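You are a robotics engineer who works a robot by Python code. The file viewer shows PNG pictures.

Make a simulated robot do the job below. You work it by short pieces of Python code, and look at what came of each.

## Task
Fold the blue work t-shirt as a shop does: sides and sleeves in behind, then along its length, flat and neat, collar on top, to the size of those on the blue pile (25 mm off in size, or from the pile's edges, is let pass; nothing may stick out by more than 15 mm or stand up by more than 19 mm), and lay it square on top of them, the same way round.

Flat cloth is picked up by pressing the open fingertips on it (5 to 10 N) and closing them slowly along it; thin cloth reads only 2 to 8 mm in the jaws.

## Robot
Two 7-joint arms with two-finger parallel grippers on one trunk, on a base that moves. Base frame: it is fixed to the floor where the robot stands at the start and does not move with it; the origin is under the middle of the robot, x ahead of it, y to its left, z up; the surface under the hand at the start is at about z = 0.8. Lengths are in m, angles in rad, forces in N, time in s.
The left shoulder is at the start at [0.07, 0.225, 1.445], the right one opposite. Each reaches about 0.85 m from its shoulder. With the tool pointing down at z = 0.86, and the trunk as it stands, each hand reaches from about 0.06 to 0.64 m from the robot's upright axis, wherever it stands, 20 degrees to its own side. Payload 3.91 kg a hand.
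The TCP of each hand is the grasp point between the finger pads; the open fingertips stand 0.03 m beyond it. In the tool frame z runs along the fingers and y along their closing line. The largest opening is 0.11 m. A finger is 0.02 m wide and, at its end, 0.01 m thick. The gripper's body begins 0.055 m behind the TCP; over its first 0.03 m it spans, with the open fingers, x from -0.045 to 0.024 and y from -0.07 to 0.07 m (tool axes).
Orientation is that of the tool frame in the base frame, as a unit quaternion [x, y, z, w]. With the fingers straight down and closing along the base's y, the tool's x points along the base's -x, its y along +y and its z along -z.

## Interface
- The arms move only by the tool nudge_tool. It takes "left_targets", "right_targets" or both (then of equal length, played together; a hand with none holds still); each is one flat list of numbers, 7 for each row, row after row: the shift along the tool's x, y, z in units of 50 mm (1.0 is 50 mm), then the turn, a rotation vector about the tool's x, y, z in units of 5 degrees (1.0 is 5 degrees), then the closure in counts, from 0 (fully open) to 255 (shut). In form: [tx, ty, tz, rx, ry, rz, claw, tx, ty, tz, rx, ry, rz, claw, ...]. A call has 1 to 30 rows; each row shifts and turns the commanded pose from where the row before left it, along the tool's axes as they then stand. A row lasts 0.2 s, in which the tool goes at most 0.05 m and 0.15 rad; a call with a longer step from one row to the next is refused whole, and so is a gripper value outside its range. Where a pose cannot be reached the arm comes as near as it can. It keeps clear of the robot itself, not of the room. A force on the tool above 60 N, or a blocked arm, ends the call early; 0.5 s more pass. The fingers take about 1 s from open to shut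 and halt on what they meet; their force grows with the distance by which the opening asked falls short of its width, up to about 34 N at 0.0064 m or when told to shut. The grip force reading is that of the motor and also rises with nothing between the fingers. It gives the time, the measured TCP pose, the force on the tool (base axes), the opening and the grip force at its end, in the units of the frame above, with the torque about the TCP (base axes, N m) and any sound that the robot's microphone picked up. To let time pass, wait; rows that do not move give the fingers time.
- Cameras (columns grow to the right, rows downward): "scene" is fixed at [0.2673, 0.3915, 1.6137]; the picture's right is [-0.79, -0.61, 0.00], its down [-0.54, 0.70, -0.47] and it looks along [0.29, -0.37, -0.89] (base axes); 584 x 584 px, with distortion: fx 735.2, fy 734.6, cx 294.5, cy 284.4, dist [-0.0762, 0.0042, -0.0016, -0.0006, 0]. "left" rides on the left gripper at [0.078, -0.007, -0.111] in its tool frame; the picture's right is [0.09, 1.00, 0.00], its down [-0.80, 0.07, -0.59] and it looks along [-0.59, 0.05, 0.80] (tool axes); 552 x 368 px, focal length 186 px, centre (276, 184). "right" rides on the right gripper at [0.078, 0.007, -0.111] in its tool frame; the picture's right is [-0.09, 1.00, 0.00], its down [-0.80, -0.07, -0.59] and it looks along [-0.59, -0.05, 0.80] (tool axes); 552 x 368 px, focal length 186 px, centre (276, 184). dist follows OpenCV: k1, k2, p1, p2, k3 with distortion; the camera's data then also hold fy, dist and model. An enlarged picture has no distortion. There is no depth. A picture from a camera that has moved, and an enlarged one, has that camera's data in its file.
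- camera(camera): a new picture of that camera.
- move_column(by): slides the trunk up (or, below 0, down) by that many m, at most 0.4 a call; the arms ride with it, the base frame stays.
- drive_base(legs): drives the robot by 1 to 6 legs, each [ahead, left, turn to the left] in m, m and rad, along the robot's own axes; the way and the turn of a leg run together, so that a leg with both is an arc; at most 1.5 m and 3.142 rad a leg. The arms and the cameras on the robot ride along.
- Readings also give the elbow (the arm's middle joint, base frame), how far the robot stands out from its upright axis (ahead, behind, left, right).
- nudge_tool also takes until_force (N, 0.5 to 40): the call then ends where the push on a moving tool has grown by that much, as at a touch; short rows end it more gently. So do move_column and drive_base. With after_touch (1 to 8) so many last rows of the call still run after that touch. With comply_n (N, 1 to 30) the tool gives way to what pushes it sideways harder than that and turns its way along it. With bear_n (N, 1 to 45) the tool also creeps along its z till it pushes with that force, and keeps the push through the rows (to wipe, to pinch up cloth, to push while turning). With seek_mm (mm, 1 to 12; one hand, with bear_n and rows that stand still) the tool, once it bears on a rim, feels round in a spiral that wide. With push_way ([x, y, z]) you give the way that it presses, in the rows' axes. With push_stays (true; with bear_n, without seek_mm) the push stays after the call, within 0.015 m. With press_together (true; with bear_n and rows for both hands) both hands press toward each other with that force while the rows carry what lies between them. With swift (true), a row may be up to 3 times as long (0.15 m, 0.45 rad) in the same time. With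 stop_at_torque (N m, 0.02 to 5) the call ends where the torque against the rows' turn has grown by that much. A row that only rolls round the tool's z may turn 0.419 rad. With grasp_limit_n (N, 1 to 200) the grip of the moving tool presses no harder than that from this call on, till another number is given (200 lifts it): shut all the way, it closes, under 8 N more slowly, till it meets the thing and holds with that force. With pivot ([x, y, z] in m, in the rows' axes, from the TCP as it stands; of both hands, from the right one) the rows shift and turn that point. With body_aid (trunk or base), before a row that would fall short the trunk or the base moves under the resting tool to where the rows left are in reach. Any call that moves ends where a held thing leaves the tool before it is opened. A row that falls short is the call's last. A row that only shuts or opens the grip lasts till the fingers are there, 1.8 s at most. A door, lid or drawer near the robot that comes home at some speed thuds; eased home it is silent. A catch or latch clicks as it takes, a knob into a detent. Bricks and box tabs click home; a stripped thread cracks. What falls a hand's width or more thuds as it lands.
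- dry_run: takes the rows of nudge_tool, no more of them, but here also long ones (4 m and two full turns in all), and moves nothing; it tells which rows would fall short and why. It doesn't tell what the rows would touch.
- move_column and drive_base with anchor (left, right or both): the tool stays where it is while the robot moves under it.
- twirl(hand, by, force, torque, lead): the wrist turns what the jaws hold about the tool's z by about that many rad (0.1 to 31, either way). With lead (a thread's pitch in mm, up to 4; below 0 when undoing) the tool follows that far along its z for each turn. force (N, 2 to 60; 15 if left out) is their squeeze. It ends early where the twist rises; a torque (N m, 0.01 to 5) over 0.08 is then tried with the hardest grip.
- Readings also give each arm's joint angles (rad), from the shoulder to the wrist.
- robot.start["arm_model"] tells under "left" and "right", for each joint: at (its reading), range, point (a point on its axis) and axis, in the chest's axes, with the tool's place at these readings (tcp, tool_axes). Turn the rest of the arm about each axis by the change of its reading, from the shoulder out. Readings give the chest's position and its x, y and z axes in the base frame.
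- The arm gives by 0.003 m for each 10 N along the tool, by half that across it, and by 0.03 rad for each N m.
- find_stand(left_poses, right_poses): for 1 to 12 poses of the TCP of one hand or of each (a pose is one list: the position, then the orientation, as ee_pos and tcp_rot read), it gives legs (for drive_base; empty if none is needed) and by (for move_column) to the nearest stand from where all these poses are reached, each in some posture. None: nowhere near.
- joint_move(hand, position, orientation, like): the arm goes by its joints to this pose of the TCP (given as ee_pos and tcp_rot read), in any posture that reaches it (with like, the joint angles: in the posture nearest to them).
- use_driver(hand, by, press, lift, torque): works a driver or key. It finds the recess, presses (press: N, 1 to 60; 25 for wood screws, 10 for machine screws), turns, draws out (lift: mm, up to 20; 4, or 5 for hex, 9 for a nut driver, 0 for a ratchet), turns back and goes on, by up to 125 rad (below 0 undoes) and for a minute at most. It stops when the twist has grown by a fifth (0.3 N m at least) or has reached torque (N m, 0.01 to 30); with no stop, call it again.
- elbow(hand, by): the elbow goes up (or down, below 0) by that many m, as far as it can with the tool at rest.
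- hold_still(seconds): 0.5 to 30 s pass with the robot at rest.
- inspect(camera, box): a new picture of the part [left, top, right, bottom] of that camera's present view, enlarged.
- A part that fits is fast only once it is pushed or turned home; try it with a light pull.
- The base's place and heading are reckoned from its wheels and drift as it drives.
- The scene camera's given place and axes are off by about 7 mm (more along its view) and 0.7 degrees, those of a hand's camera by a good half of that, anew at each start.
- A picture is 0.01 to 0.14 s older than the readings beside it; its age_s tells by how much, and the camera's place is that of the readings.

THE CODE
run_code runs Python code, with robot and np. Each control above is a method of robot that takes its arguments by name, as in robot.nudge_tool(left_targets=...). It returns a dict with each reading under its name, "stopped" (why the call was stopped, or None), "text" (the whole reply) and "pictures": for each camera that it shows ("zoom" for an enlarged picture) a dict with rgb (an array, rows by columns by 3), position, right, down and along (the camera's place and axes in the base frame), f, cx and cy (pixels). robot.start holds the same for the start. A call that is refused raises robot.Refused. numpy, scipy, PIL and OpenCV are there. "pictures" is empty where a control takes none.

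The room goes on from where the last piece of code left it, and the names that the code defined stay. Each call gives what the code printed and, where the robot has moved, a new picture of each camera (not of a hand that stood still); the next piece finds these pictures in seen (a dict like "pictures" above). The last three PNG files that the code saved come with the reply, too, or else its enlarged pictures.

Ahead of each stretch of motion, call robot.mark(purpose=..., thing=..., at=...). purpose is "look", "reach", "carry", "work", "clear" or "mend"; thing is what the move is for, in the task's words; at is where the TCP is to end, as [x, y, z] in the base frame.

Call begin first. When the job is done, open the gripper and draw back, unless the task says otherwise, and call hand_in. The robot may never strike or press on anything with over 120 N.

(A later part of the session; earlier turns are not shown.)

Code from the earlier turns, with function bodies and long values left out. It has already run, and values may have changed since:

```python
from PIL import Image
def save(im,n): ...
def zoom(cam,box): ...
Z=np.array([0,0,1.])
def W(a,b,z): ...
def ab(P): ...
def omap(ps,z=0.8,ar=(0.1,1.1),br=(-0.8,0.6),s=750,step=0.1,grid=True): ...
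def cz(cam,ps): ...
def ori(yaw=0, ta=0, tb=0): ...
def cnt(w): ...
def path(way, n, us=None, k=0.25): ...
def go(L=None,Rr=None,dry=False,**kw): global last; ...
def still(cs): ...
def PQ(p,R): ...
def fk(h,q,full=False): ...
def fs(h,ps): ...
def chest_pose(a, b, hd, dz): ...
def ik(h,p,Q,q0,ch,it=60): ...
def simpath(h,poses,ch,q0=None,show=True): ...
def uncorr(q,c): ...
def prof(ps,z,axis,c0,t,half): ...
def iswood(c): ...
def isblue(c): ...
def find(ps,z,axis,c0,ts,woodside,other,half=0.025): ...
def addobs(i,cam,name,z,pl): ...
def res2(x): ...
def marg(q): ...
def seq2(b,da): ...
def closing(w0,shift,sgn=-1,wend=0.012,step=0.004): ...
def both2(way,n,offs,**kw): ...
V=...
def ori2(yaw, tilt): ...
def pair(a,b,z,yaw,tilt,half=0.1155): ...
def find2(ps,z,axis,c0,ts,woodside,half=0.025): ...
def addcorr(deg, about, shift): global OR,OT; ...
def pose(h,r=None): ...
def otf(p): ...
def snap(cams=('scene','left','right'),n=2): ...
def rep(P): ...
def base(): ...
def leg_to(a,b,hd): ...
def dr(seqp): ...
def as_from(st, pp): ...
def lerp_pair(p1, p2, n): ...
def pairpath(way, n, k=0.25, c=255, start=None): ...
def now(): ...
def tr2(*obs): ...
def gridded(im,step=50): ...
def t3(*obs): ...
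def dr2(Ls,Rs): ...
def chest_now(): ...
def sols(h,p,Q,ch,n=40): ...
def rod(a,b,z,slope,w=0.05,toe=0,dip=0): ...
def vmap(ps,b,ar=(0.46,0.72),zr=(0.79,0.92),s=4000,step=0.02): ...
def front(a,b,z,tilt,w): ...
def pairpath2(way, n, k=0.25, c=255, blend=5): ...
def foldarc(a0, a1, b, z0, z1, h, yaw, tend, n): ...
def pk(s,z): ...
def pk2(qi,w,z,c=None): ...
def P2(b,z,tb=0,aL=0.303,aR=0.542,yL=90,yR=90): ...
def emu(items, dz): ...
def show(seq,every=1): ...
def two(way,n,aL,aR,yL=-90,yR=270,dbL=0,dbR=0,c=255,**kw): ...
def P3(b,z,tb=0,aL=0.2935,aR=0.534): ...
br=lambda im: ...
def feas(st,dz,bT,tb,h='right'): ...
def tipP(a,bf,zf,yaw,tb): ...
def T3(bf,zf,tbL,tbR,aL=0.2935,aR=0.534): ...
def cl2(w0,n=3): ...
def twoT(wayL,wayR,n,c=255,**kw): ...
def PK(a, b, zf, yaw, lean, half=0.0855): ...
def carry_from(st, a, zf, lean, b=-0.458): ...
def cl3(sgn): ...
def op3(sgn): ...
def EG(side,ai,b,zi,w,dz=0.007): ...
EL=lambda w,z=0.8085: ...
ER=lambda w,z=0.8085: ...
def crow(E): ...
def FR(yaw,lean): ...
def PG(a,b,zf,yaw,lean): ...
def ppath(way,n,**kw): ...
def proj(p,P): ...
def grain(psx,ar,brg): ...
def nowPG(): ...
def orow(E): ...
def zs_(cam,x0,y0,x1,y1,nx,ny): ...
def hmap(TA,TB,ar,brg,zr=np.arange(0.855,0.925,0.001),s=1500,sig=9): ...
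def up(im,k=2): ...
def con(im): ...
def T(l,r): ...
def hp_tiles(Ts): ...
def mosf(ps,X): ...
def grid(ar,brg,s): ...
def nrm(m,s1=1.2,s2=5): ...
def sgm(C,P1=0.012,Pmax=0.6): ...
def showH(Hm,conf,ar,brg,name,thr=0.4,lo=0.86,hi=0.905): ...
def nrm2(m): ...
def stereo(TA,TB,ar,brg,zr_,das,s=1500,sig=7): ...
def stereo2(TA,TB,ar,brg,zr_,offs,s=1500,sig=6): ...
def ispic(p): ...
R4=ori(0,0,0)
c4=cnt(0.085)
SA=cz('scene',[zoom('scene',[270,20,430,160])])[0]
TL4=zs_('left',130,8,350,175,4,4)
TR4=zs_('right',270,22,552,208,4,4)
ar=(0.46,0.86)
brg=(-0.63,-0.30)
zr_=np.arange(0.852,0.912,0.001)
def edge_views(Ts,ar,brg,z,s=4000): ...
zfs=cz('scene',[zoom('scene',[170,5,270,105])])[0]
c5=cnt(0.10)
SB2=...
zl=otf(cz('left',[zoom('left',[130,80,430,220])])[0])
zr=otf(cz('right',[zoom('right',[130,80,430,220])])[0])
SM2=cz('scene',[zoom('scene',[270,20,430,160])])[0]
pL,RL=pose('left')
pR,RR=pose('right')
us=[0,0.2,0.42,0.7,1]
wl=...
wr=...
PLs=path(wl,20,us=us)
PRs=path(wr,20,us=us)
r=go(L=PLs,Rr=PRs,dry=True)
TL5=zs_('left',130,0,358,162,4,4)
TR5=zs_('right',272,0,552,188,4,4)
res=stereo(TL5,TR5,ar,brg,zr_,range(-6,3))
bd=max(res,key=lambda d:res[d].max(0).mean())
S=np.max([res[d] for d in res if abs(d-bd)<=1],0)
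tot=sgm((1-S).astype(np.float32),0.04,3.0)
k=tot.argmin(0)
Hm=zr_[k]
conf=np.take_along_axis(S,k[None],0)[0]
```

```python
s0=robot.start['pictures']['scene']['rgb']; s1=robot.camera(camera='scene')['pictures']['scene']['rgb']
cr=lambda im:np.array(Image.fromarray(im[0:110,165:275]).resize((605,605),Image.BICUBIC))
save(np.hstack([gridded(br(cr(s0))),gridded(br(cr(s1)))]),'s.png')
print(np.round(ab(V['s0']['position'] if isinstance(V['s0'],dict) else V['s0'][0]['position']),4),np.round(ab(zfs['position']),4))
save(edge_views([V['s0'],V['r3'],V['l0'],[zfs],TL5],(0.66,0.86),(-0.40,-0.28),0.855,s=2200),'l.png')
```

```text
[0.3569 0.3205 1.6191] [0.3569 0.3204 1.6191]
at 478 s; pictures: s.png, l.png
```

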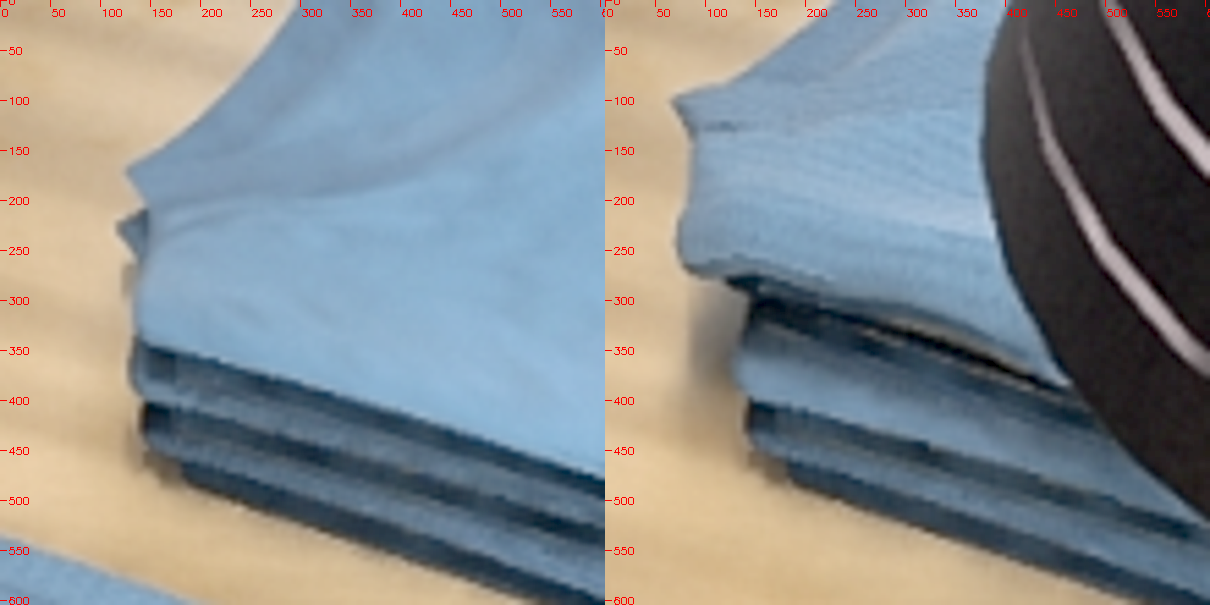

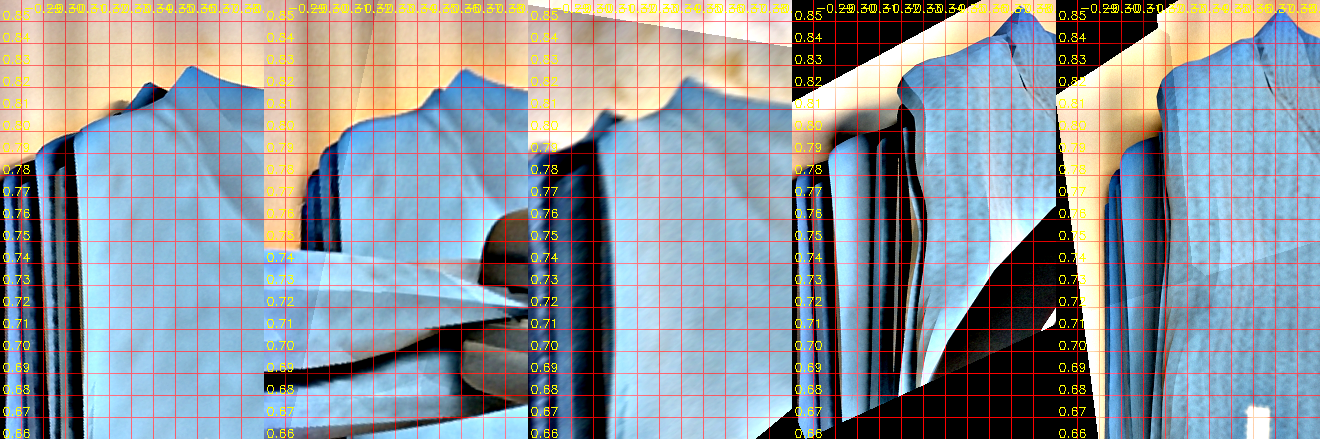

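```python
save(edge_views([V['s0'],[SA],V['r3'],TL4],(0.46,0.66),(-0.40,-0.27),0.855,s=2400),'l.png')
save(edge_views([[zr],TR4],(0.46,0.84),(-0.64,-0.56),0.852,s=2600),'r.png')
print(np.round(ab(zr['position']),3))
```

```text
[ 0.57  -0.69   0.997]
at 478 s; pictures: l.png, r.png
```

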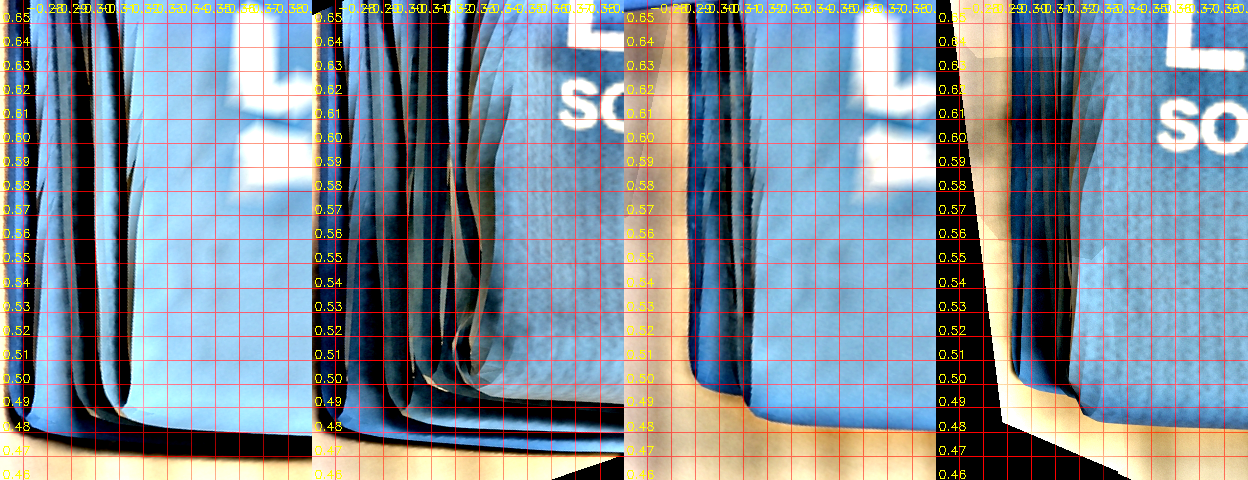

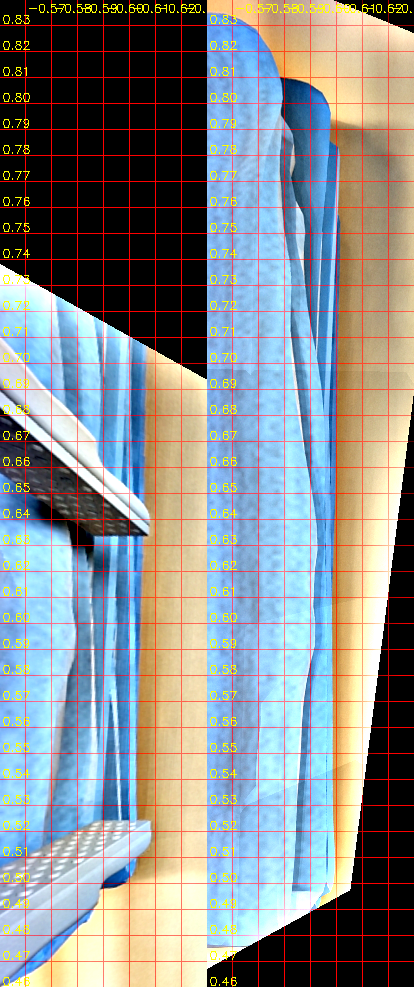

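```python
pL,RL=pose('left'); c6=cnt(0.034)
for ta in (0,5,10,15):
    R6=ori(-90,ta,0); zt=R6.as_matrix()[:,2]
    tip=lambda a,b,z: W(a,b,z)-0.03*zt+Z*0.01*np.sin(np.radians(ta))
    wl=[(pL,RL,c4),(tip(0.785,-0.347,0.95),R6,c6),(tip(0.795,-0.3495,0.905),R6,c6),(tip(0.795,-0.3495,0.8715),R6,c6)]
    print(ta); r=go(L=path(wl,22,us=[0,0.72,0.88,1]),dry=True)
    if 'every row' in r['text']: break
_=simpath('left',[(w[0],w[1]) for w in wl[1:]],chest_now())
```

```text
0
left hand would fall short: row 15, 16, 17, 19 (row 15: joint 3 at its end (1 is at the shoulder); short by 0.013 m and 0.105 rad; another posture of the arm reaches the last pose; with body_aid the robot looks for a place from which the rows are in reach)
5
left hand would fall short: row 19, 21 (row 19: joint 3 at its end (1 is at the shoulder); short by 0.011 m and 0.0 rad; another posture of the arm reaches the last pose; with body_aid the robot looks for a place from which the rows are in reach)
10
every row is in reach
   left [ 0.78 -0.35  0.98] q [ 1.79 -0.01 -2.4   0.85 -0.93  0.54 -0.39] err 0.000 elbow [ 0.5  -0.19  1.33]
   left [ 0.79 -0.35  0.94] q [ 1.65 -0.08 -2.45  0.67 -0.9   0.56 -0.43] err 0.000 elbow [ 0.5  -0.21  1.28]
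   left [ 0.79 -0.35  0.9 ] q [ 1.56 -0.11 -2.47  0.57 -0.87  0.55 -0.44] err 0.000 elbow [ 0.49 -0.22  1.26]
at 478 s; pictures: scene
```

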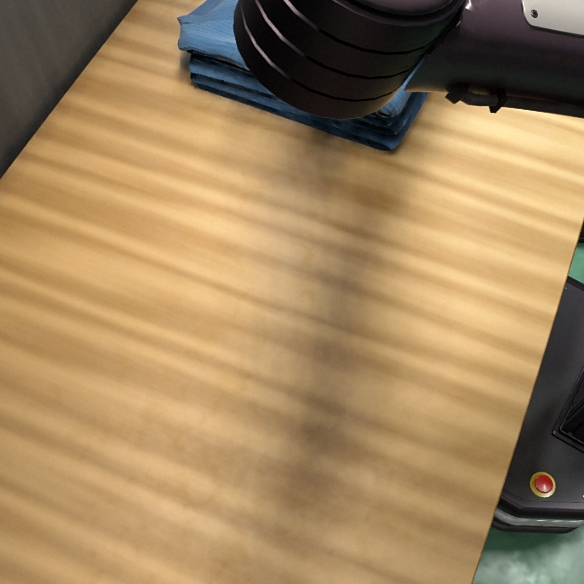

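```python
ta=12; R6=ori(-90,ta,0); zt=R6.as_matrix()[:,2]
tip=lambda a,b,z: W(a,b,z)-0.03*zt+Z*0.01*np.sin(np.radians(ta))
wl=[(pL,RL,c4),(tip(0.787,-0.347,0.945),R6,c6),(tip(0.797,-0.3495,0.900),R6,c6)]
pts=path(wl,17,us=[0,0.82,1])
r=go(L=pts,dry=True)
if 'every row' in r['text']:
    robot.mark(purpose='reach',thing='left shoulder corner of the folded t-shirt',at=rep(wl[-1][0]))
    go(L=pts)
    zl=otf(cz('left',[zoom('left',[180,90,380,220])])[0]); save(gridded(br(up(zl['rgb']))),'l.png')
    SB3=cz('scene',[zoom('scene',[160,0,270,110])])[0]; save(SB3['rgb'],'s.png')
```

```text
every row is in reach
t=482.6 stopped=None
 left: ab=[ 0.7921 -0.3511  0.9314] z^=[ 0.21 -0.01 -0.98] x^=[0.98 0.   0.21] F=[ 1.3 -1.5  0.4] w=0.0346 g=0.1 q=[1.62, -0.012, -2.227, 0.696, -1.014, 0.342, -0.545] elb=[ 0.51 -0.21  1.28]
 right: ab=[ 0.6497 -0.6156  1.1352] z^=[ 0.58  0.33 -0.74] x^=[ 0.   -0.91 -0.41] F=[ 1.9  0.5 -0.4] w=0.0996 g=0.0 q=[0.581, -0.229, 0.152, 1.908, 0.576, -1.962, -2.157] elb=[ 0.31 -0.54  1.04]
at 483 s; pictures: scene, left, l.png, s.png
```

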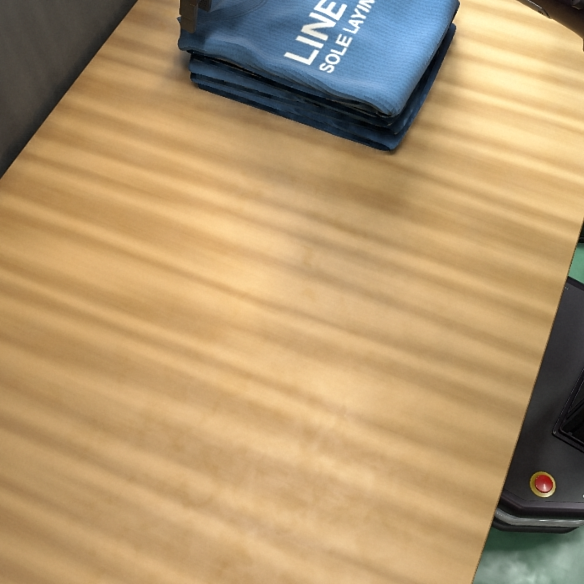

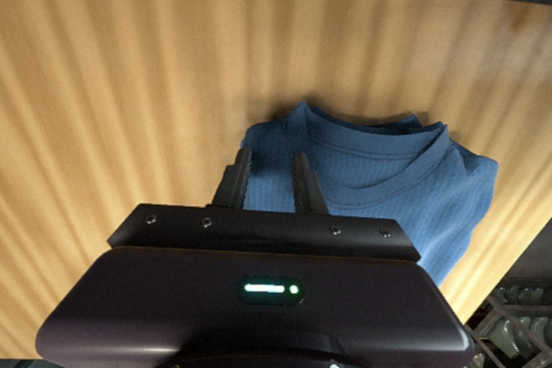

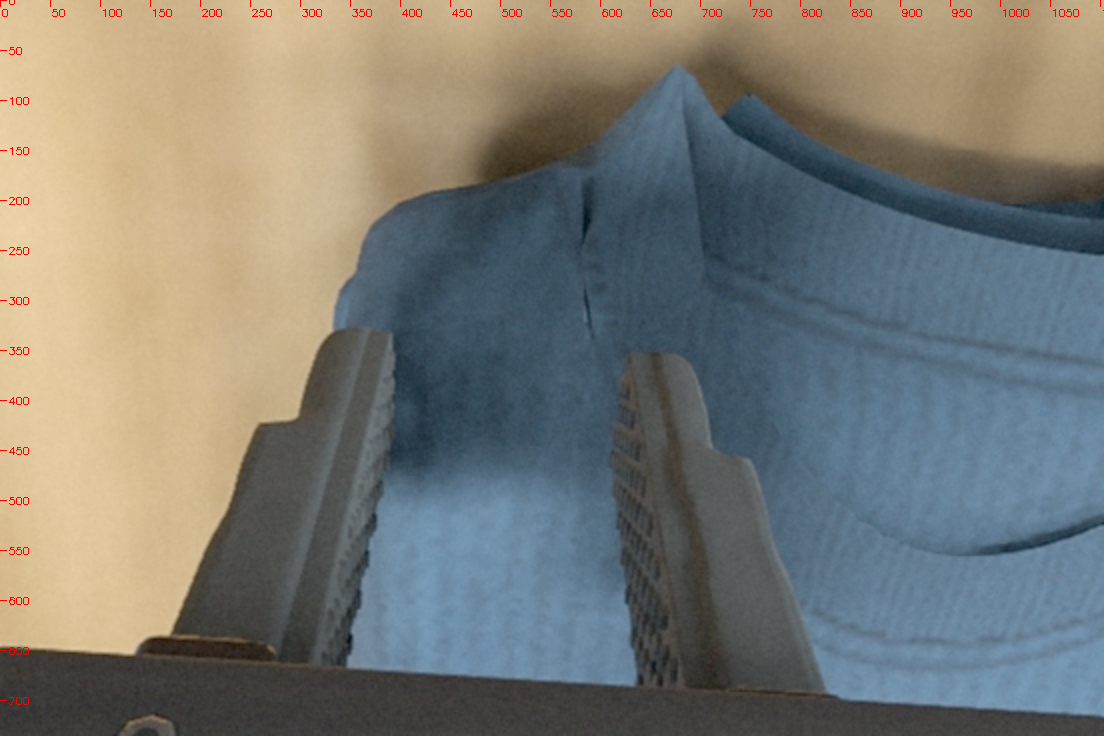

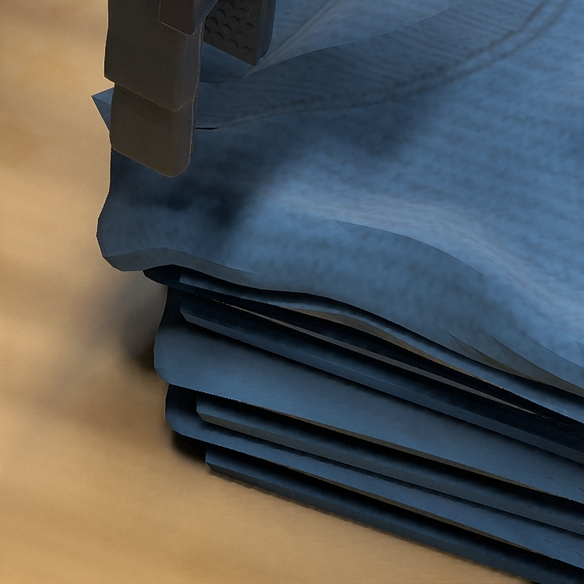

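```python
pL,RL=pose('left'); c7=cnt(0.019)
robot.mark(purpose='work',thing='draw in the left shoulder corner of the folded t-shirt',at=rep(tip(0.799,-0.3605,0.871)))
P1=path([(pL,RL,c6),(tip(0.799,-0.353,0.871),R6,c6)],6)
P2=path([(tip(0.799,-0.353,0.871),R6,c6),(tip(0.799,-0.3605,0.871),R6,c7)],8)
pts=P1+P2+[P2[-1]]
r=go(L=pts,dry=True)
if 'every row' in r['text']:
    go(L=pts)
    zl=otf(cz('left',[zoom('left',[180,90,380,220])])[0]); save(gridded(br(up(zl['rgb']))),'l.png')
    SM3=cz('scene',[zoom('scene',[160,0,270,110])])[0]; save(np.hstack([SB3['rgb'],SM3['rgb']]),'s.png')
```

```text
every row is in reach
t=486.9 stopped=None
 left: ab=[ 0.7927 -0.3608  0.9028] z^=[ 0.21  0.   -0.98] x^=[ 0.98 -0.    0.21] F=[-1.4 -0.1  0.3] w=0.0186 g=0.4 q=[1.532, -0.103, -2.281, 0.541, -0.99, 0.386, -0.562] elb=[ 0.5  -0.23  1.25]
 right: ab=[ 0.6496 -0.6157  1.1352] z^=[ 0.58  0.33 -0.74] x^=[ 0.   -0.91 -0.41] F=[1.8 0.3 0.3] w=0.0996 g=0.1 q=[0.583, -0.229, 0.152, 1.908, 0.576, -1.962, -2.157] elb=[ 0.31 -0.54  1.04]
at 487 s; pictures: scene, left, l.png, s.png
```

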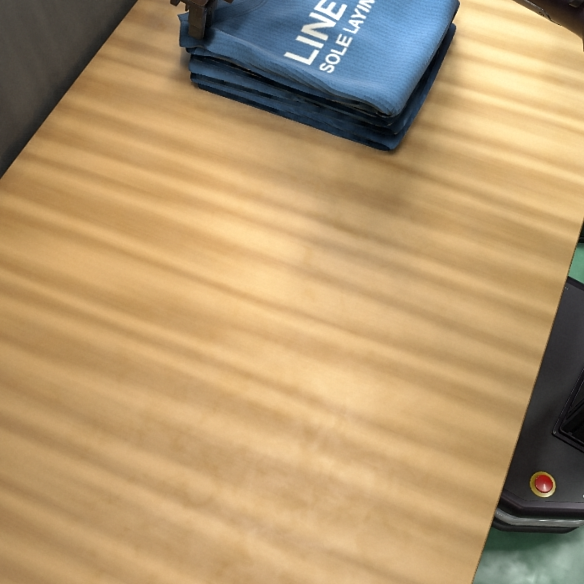

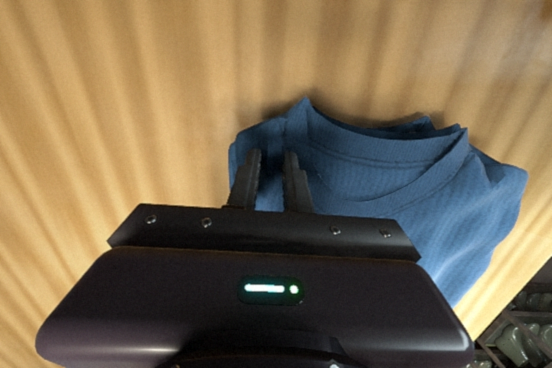

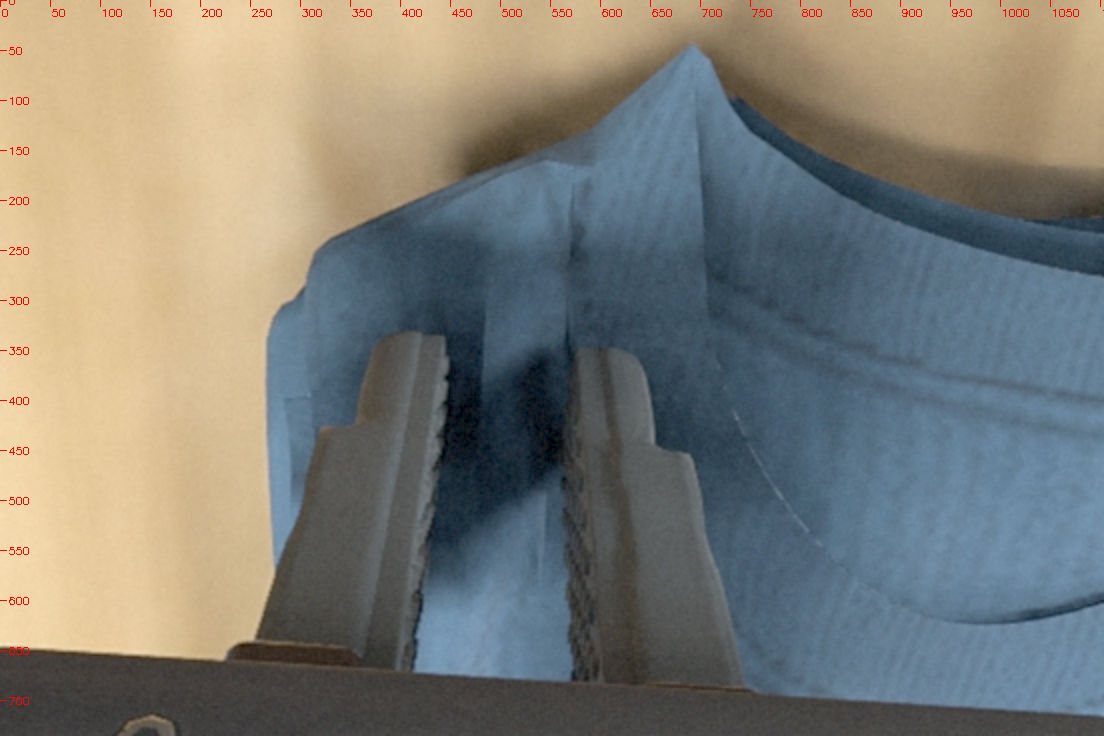

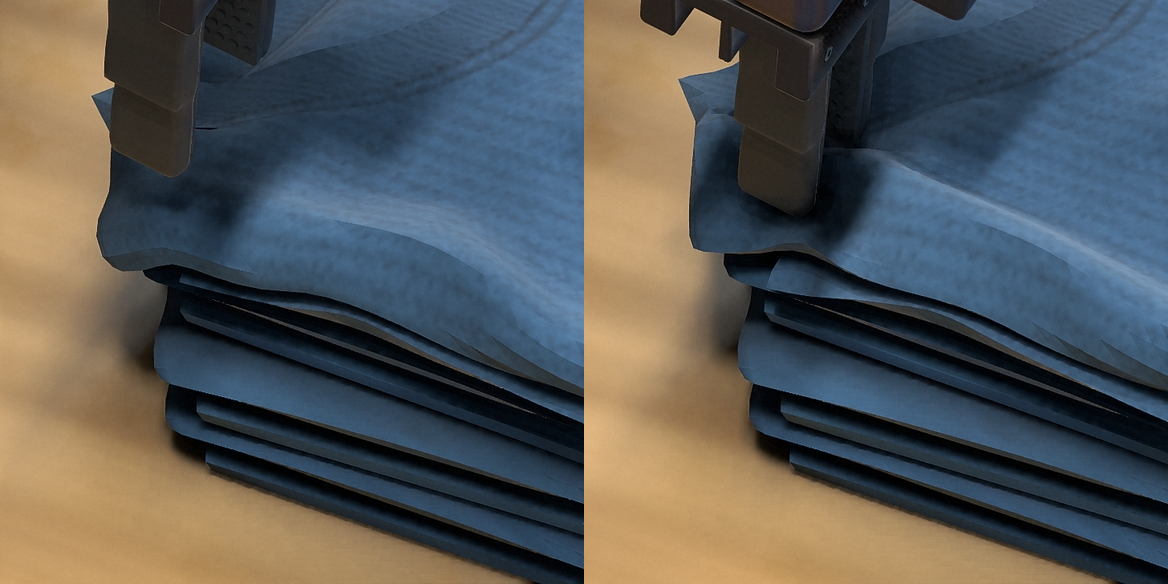

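```python
pL,RL=pose('left'); c8=cnt(0.0145)
P1=path([(pL,RL,c7),(tip(0.799,-0.363,0.871),R6,c8)],3); P1+=[P1[-1]]*3
P2=path([(tip(0.799,-0.363,0.871),R6,c8),(tip(0.799,-0.364,0.886),R6,c8),(tip(0.797,-0.366,0.90),R6,cnt(0.024)),(tip(0.792,-0.366,0.925),R6,cnt(0.04))],10,us=[0,0.35,0.65,1])
pts=P1+P2
r=go(L=pts,dry=True)
if 'every row' in r['text']:
    go(L=pts)
    zl=otf(cz('left',[zoom('left',[180,90,380,220])])[0]); save(gridded(br(up(zl['rgb']))),'l.png')
    SA3=cz('scene',[zoom('scene',[160,0,270,110])])[0]; save(np.hstack([SB3['rgb'],SA3['rgb']]),'s.png')
```

```text
every row is in reach
t=491.0 stopped=None
 left: ab=[ 0.7853 -0.3656  0.9568] z^=[ 0.2  -0.01 -0.98] x^=[ 0.98 -0.    0.2 ] F=[ 1.3  0.2 -1.8] w=0.0433 g=0.0 q=[1.665, -0.03, -2.196, 0.716, -1.072, 0.354, -0.545] elb=[ 0.5  -0.21  1.29]
 right: ab=[ 0.6497 -0.6156  1.1352] z^=[ 0.58  0.33 -0.74] x^=[ 0.   -0.91 -0.41] F=[2.  0.2 0.1] w=0.0996 g=0.1 q=[0.583, -0.229, 0.152, 1.908, 0.576, -1.962, -2.157] elb=[ 0.31 -0.54  1.04]
at 491 s; pictures: scene, left, l.png, s.png
```

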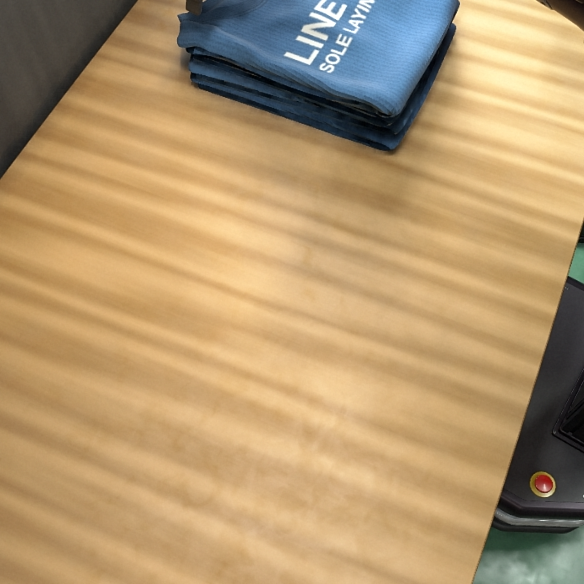

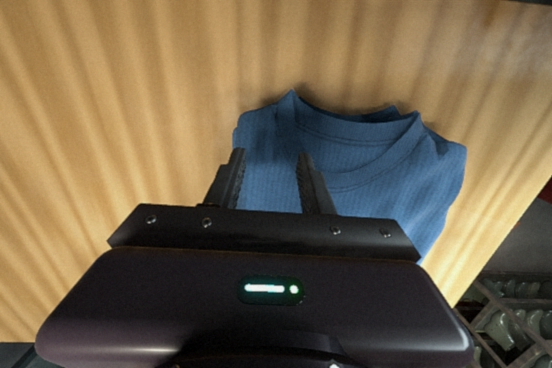

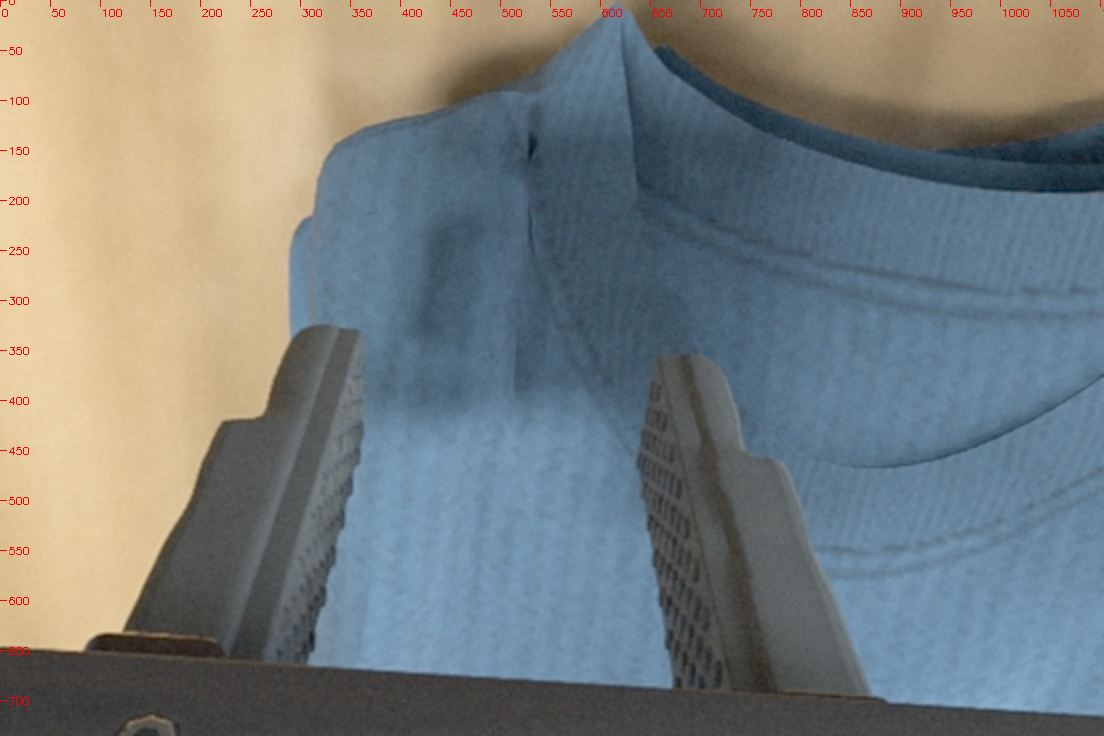

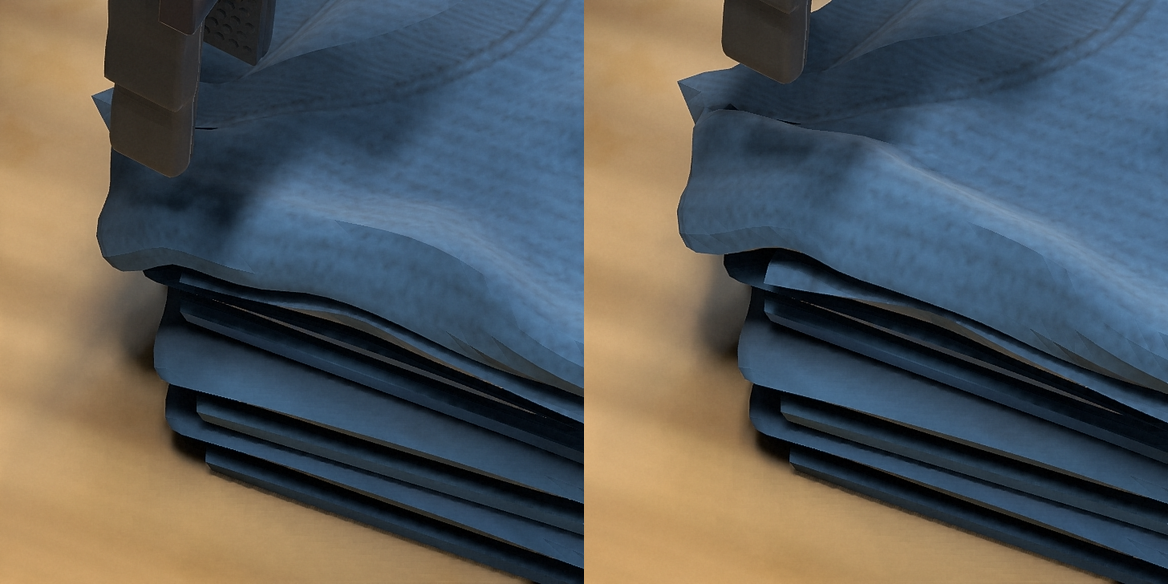

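```python
pL,RL=pose('left')
wl=[(pL,RL,cnt(0.043)),(W(0.74,-0.33,1.04),ori(-90,18,-6),cnt(0.08)),(W(0.61,-0.235,1.12),ori(-90,26,-19),0)]
pts=path(wl,13)
r=go(L=pts,dry=True)
if 'every row' in r['text']:
    robot.mark(purpose='clear',thing='folded t-shirt on the pile',at=rep(wl[-1][0]))
    go(L=pts)
```

```text
every row is in reach
t=494.4 stopped=None
 left: ab=[ 0.609  -0.2352  1.1201] z^=[ 0.44 -0.29 -0.85] x^=[0.9  0.14 0.42] F=[-0.2  0.7 -0.3] w=0.1087 g=0.2 q=[2.112, 1.079, -1.902, 2.217, -1.121, -0.077, -0.188] elb=[0.4  0.1  1.35]
 right: ab=[ 0.6497 -0.6142  1.1356] z^=[ 0.58  0.33 -0.74] x^=[ 0.   -0.91 -0.41] F=[1.3 0.3 0.4] w=0.0996 g=0.1 q=[0.579, -0.232, 0.155, 1.902, 0.576, -1.953, -2.164] elb=[ 0.31 -0.54  1.04]
at 494 s; pictures: scene, left
```

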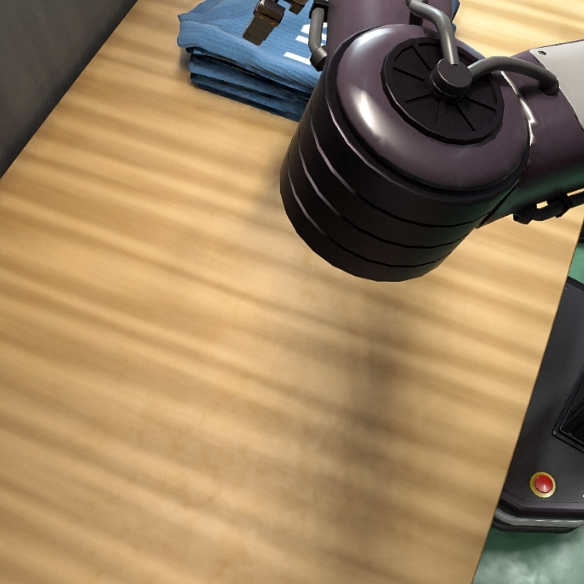

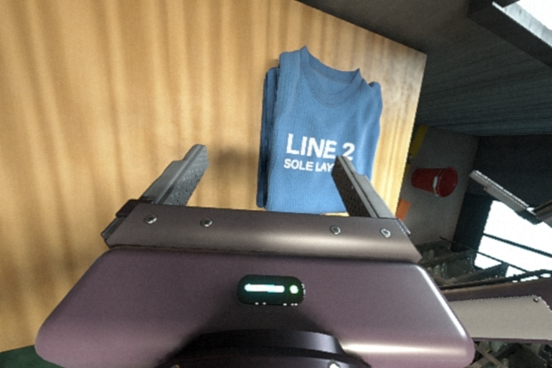

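```python
TL6=zs_('left',252,40,390,218,3,5); TR6=zs_('right',272,0,552,188,4,4)
save(np.hstack([omap(T_,z=0.875,ar=ar,br=(-0.64,-0.29),s=1700,step=0.05) for T_ in (TL6,TR6)]),'o.png')
res=stereo(TL6,TR6,ar,brg,zr_,range(-4,5))
bd=max(res,key=lambda d:res[d].max(0).mean())
S=np.max([res[d] for d in res if abs(d-bd)<=2],0)
tot=sgm((1-S).astype(np.float32),0.04,3.0); k=tot.argmin(0); Hm=zr_[k]; conf=np.take_along_axis(S,k[None],0)[0]
showH(Hm,conf,ar,brg,'h.png',thr=0.35,hi=0.91)
print(np.percentile(Hm[conf>0.5],[5,25,50,75,95,99,99.9]))
zl=otf(cz('left',[zoom('left',[240,35,400,220])])[0]); save(br(up(zl['rgb'])),'l.png')
```

```text
-4 [0.234, 0.306, 0.3, 0.241]
-3 [0.236, 0.307, 0.327, 0.246]
-2 [0.24, 0.315, 0.353, 0.252]
-1 [0.251, 0.326, 0.403, 0.269]
0 [0.27, 0.427, 0.526, 0.364]
1 [0.333, 0.614, 0.589, 0.377]
2 [0.37, 0.59, 0.518, 0.27]
3 [0.321, 0.399, 0.407, 0.205]
4 [0.258, 0.333, 0.359, 0.193]
[0.863 0.877 0.878 0.883 0.89  0.892 0.893]
at 494 s; pictures: o.png, h.png, l.png
```

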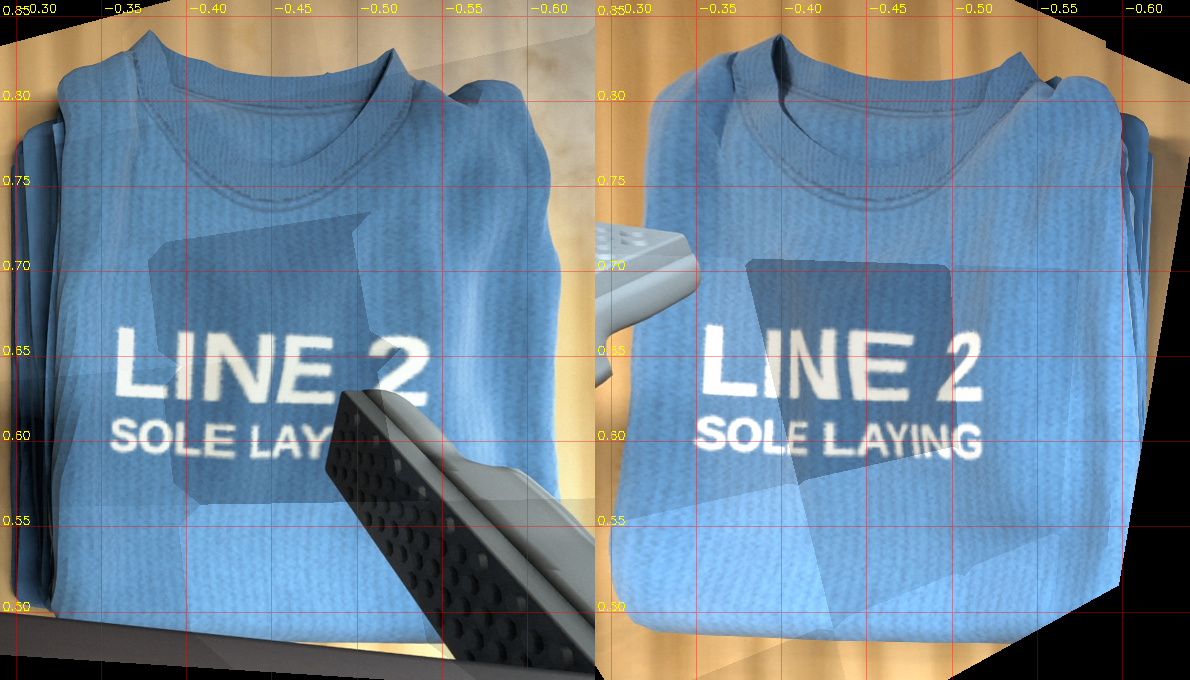

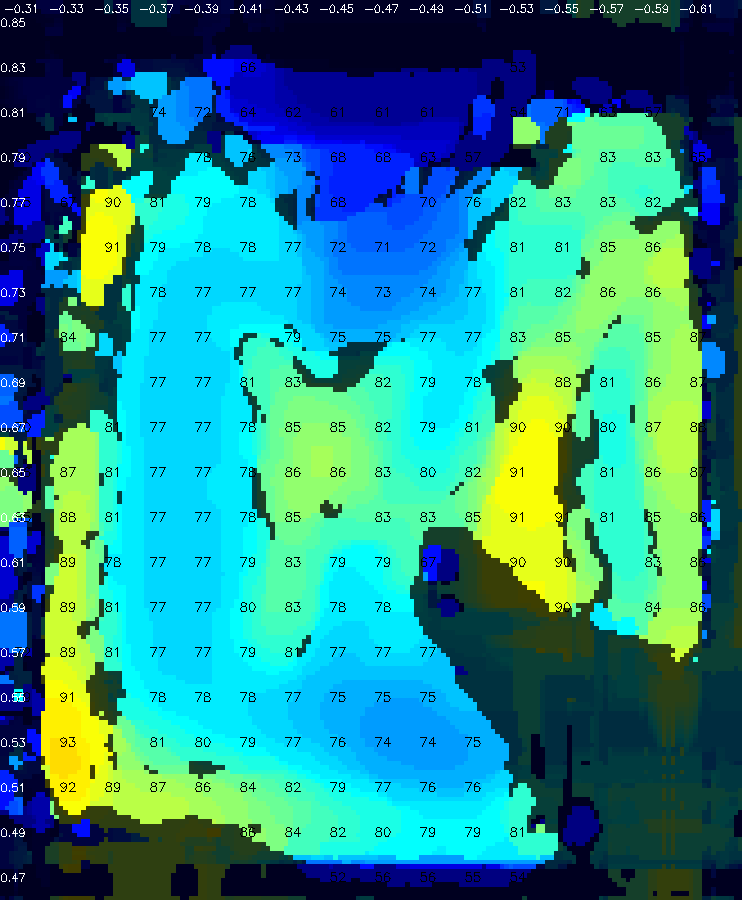

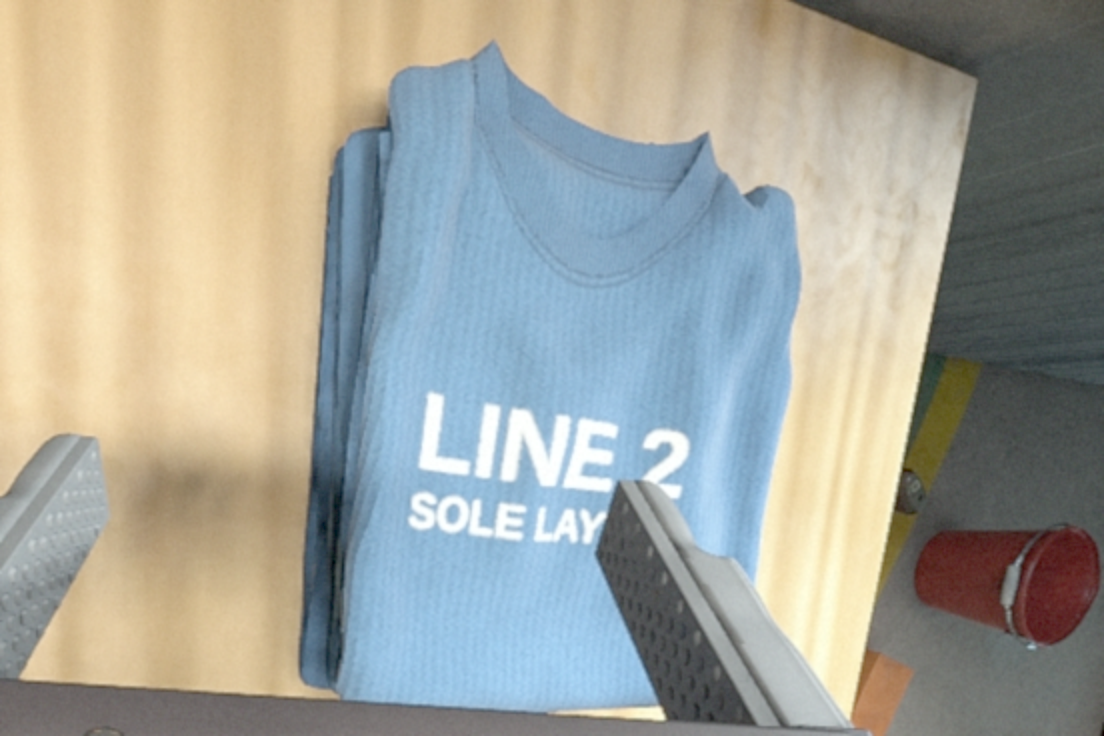

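Request:
hand_in()

```text
Handed in.
```

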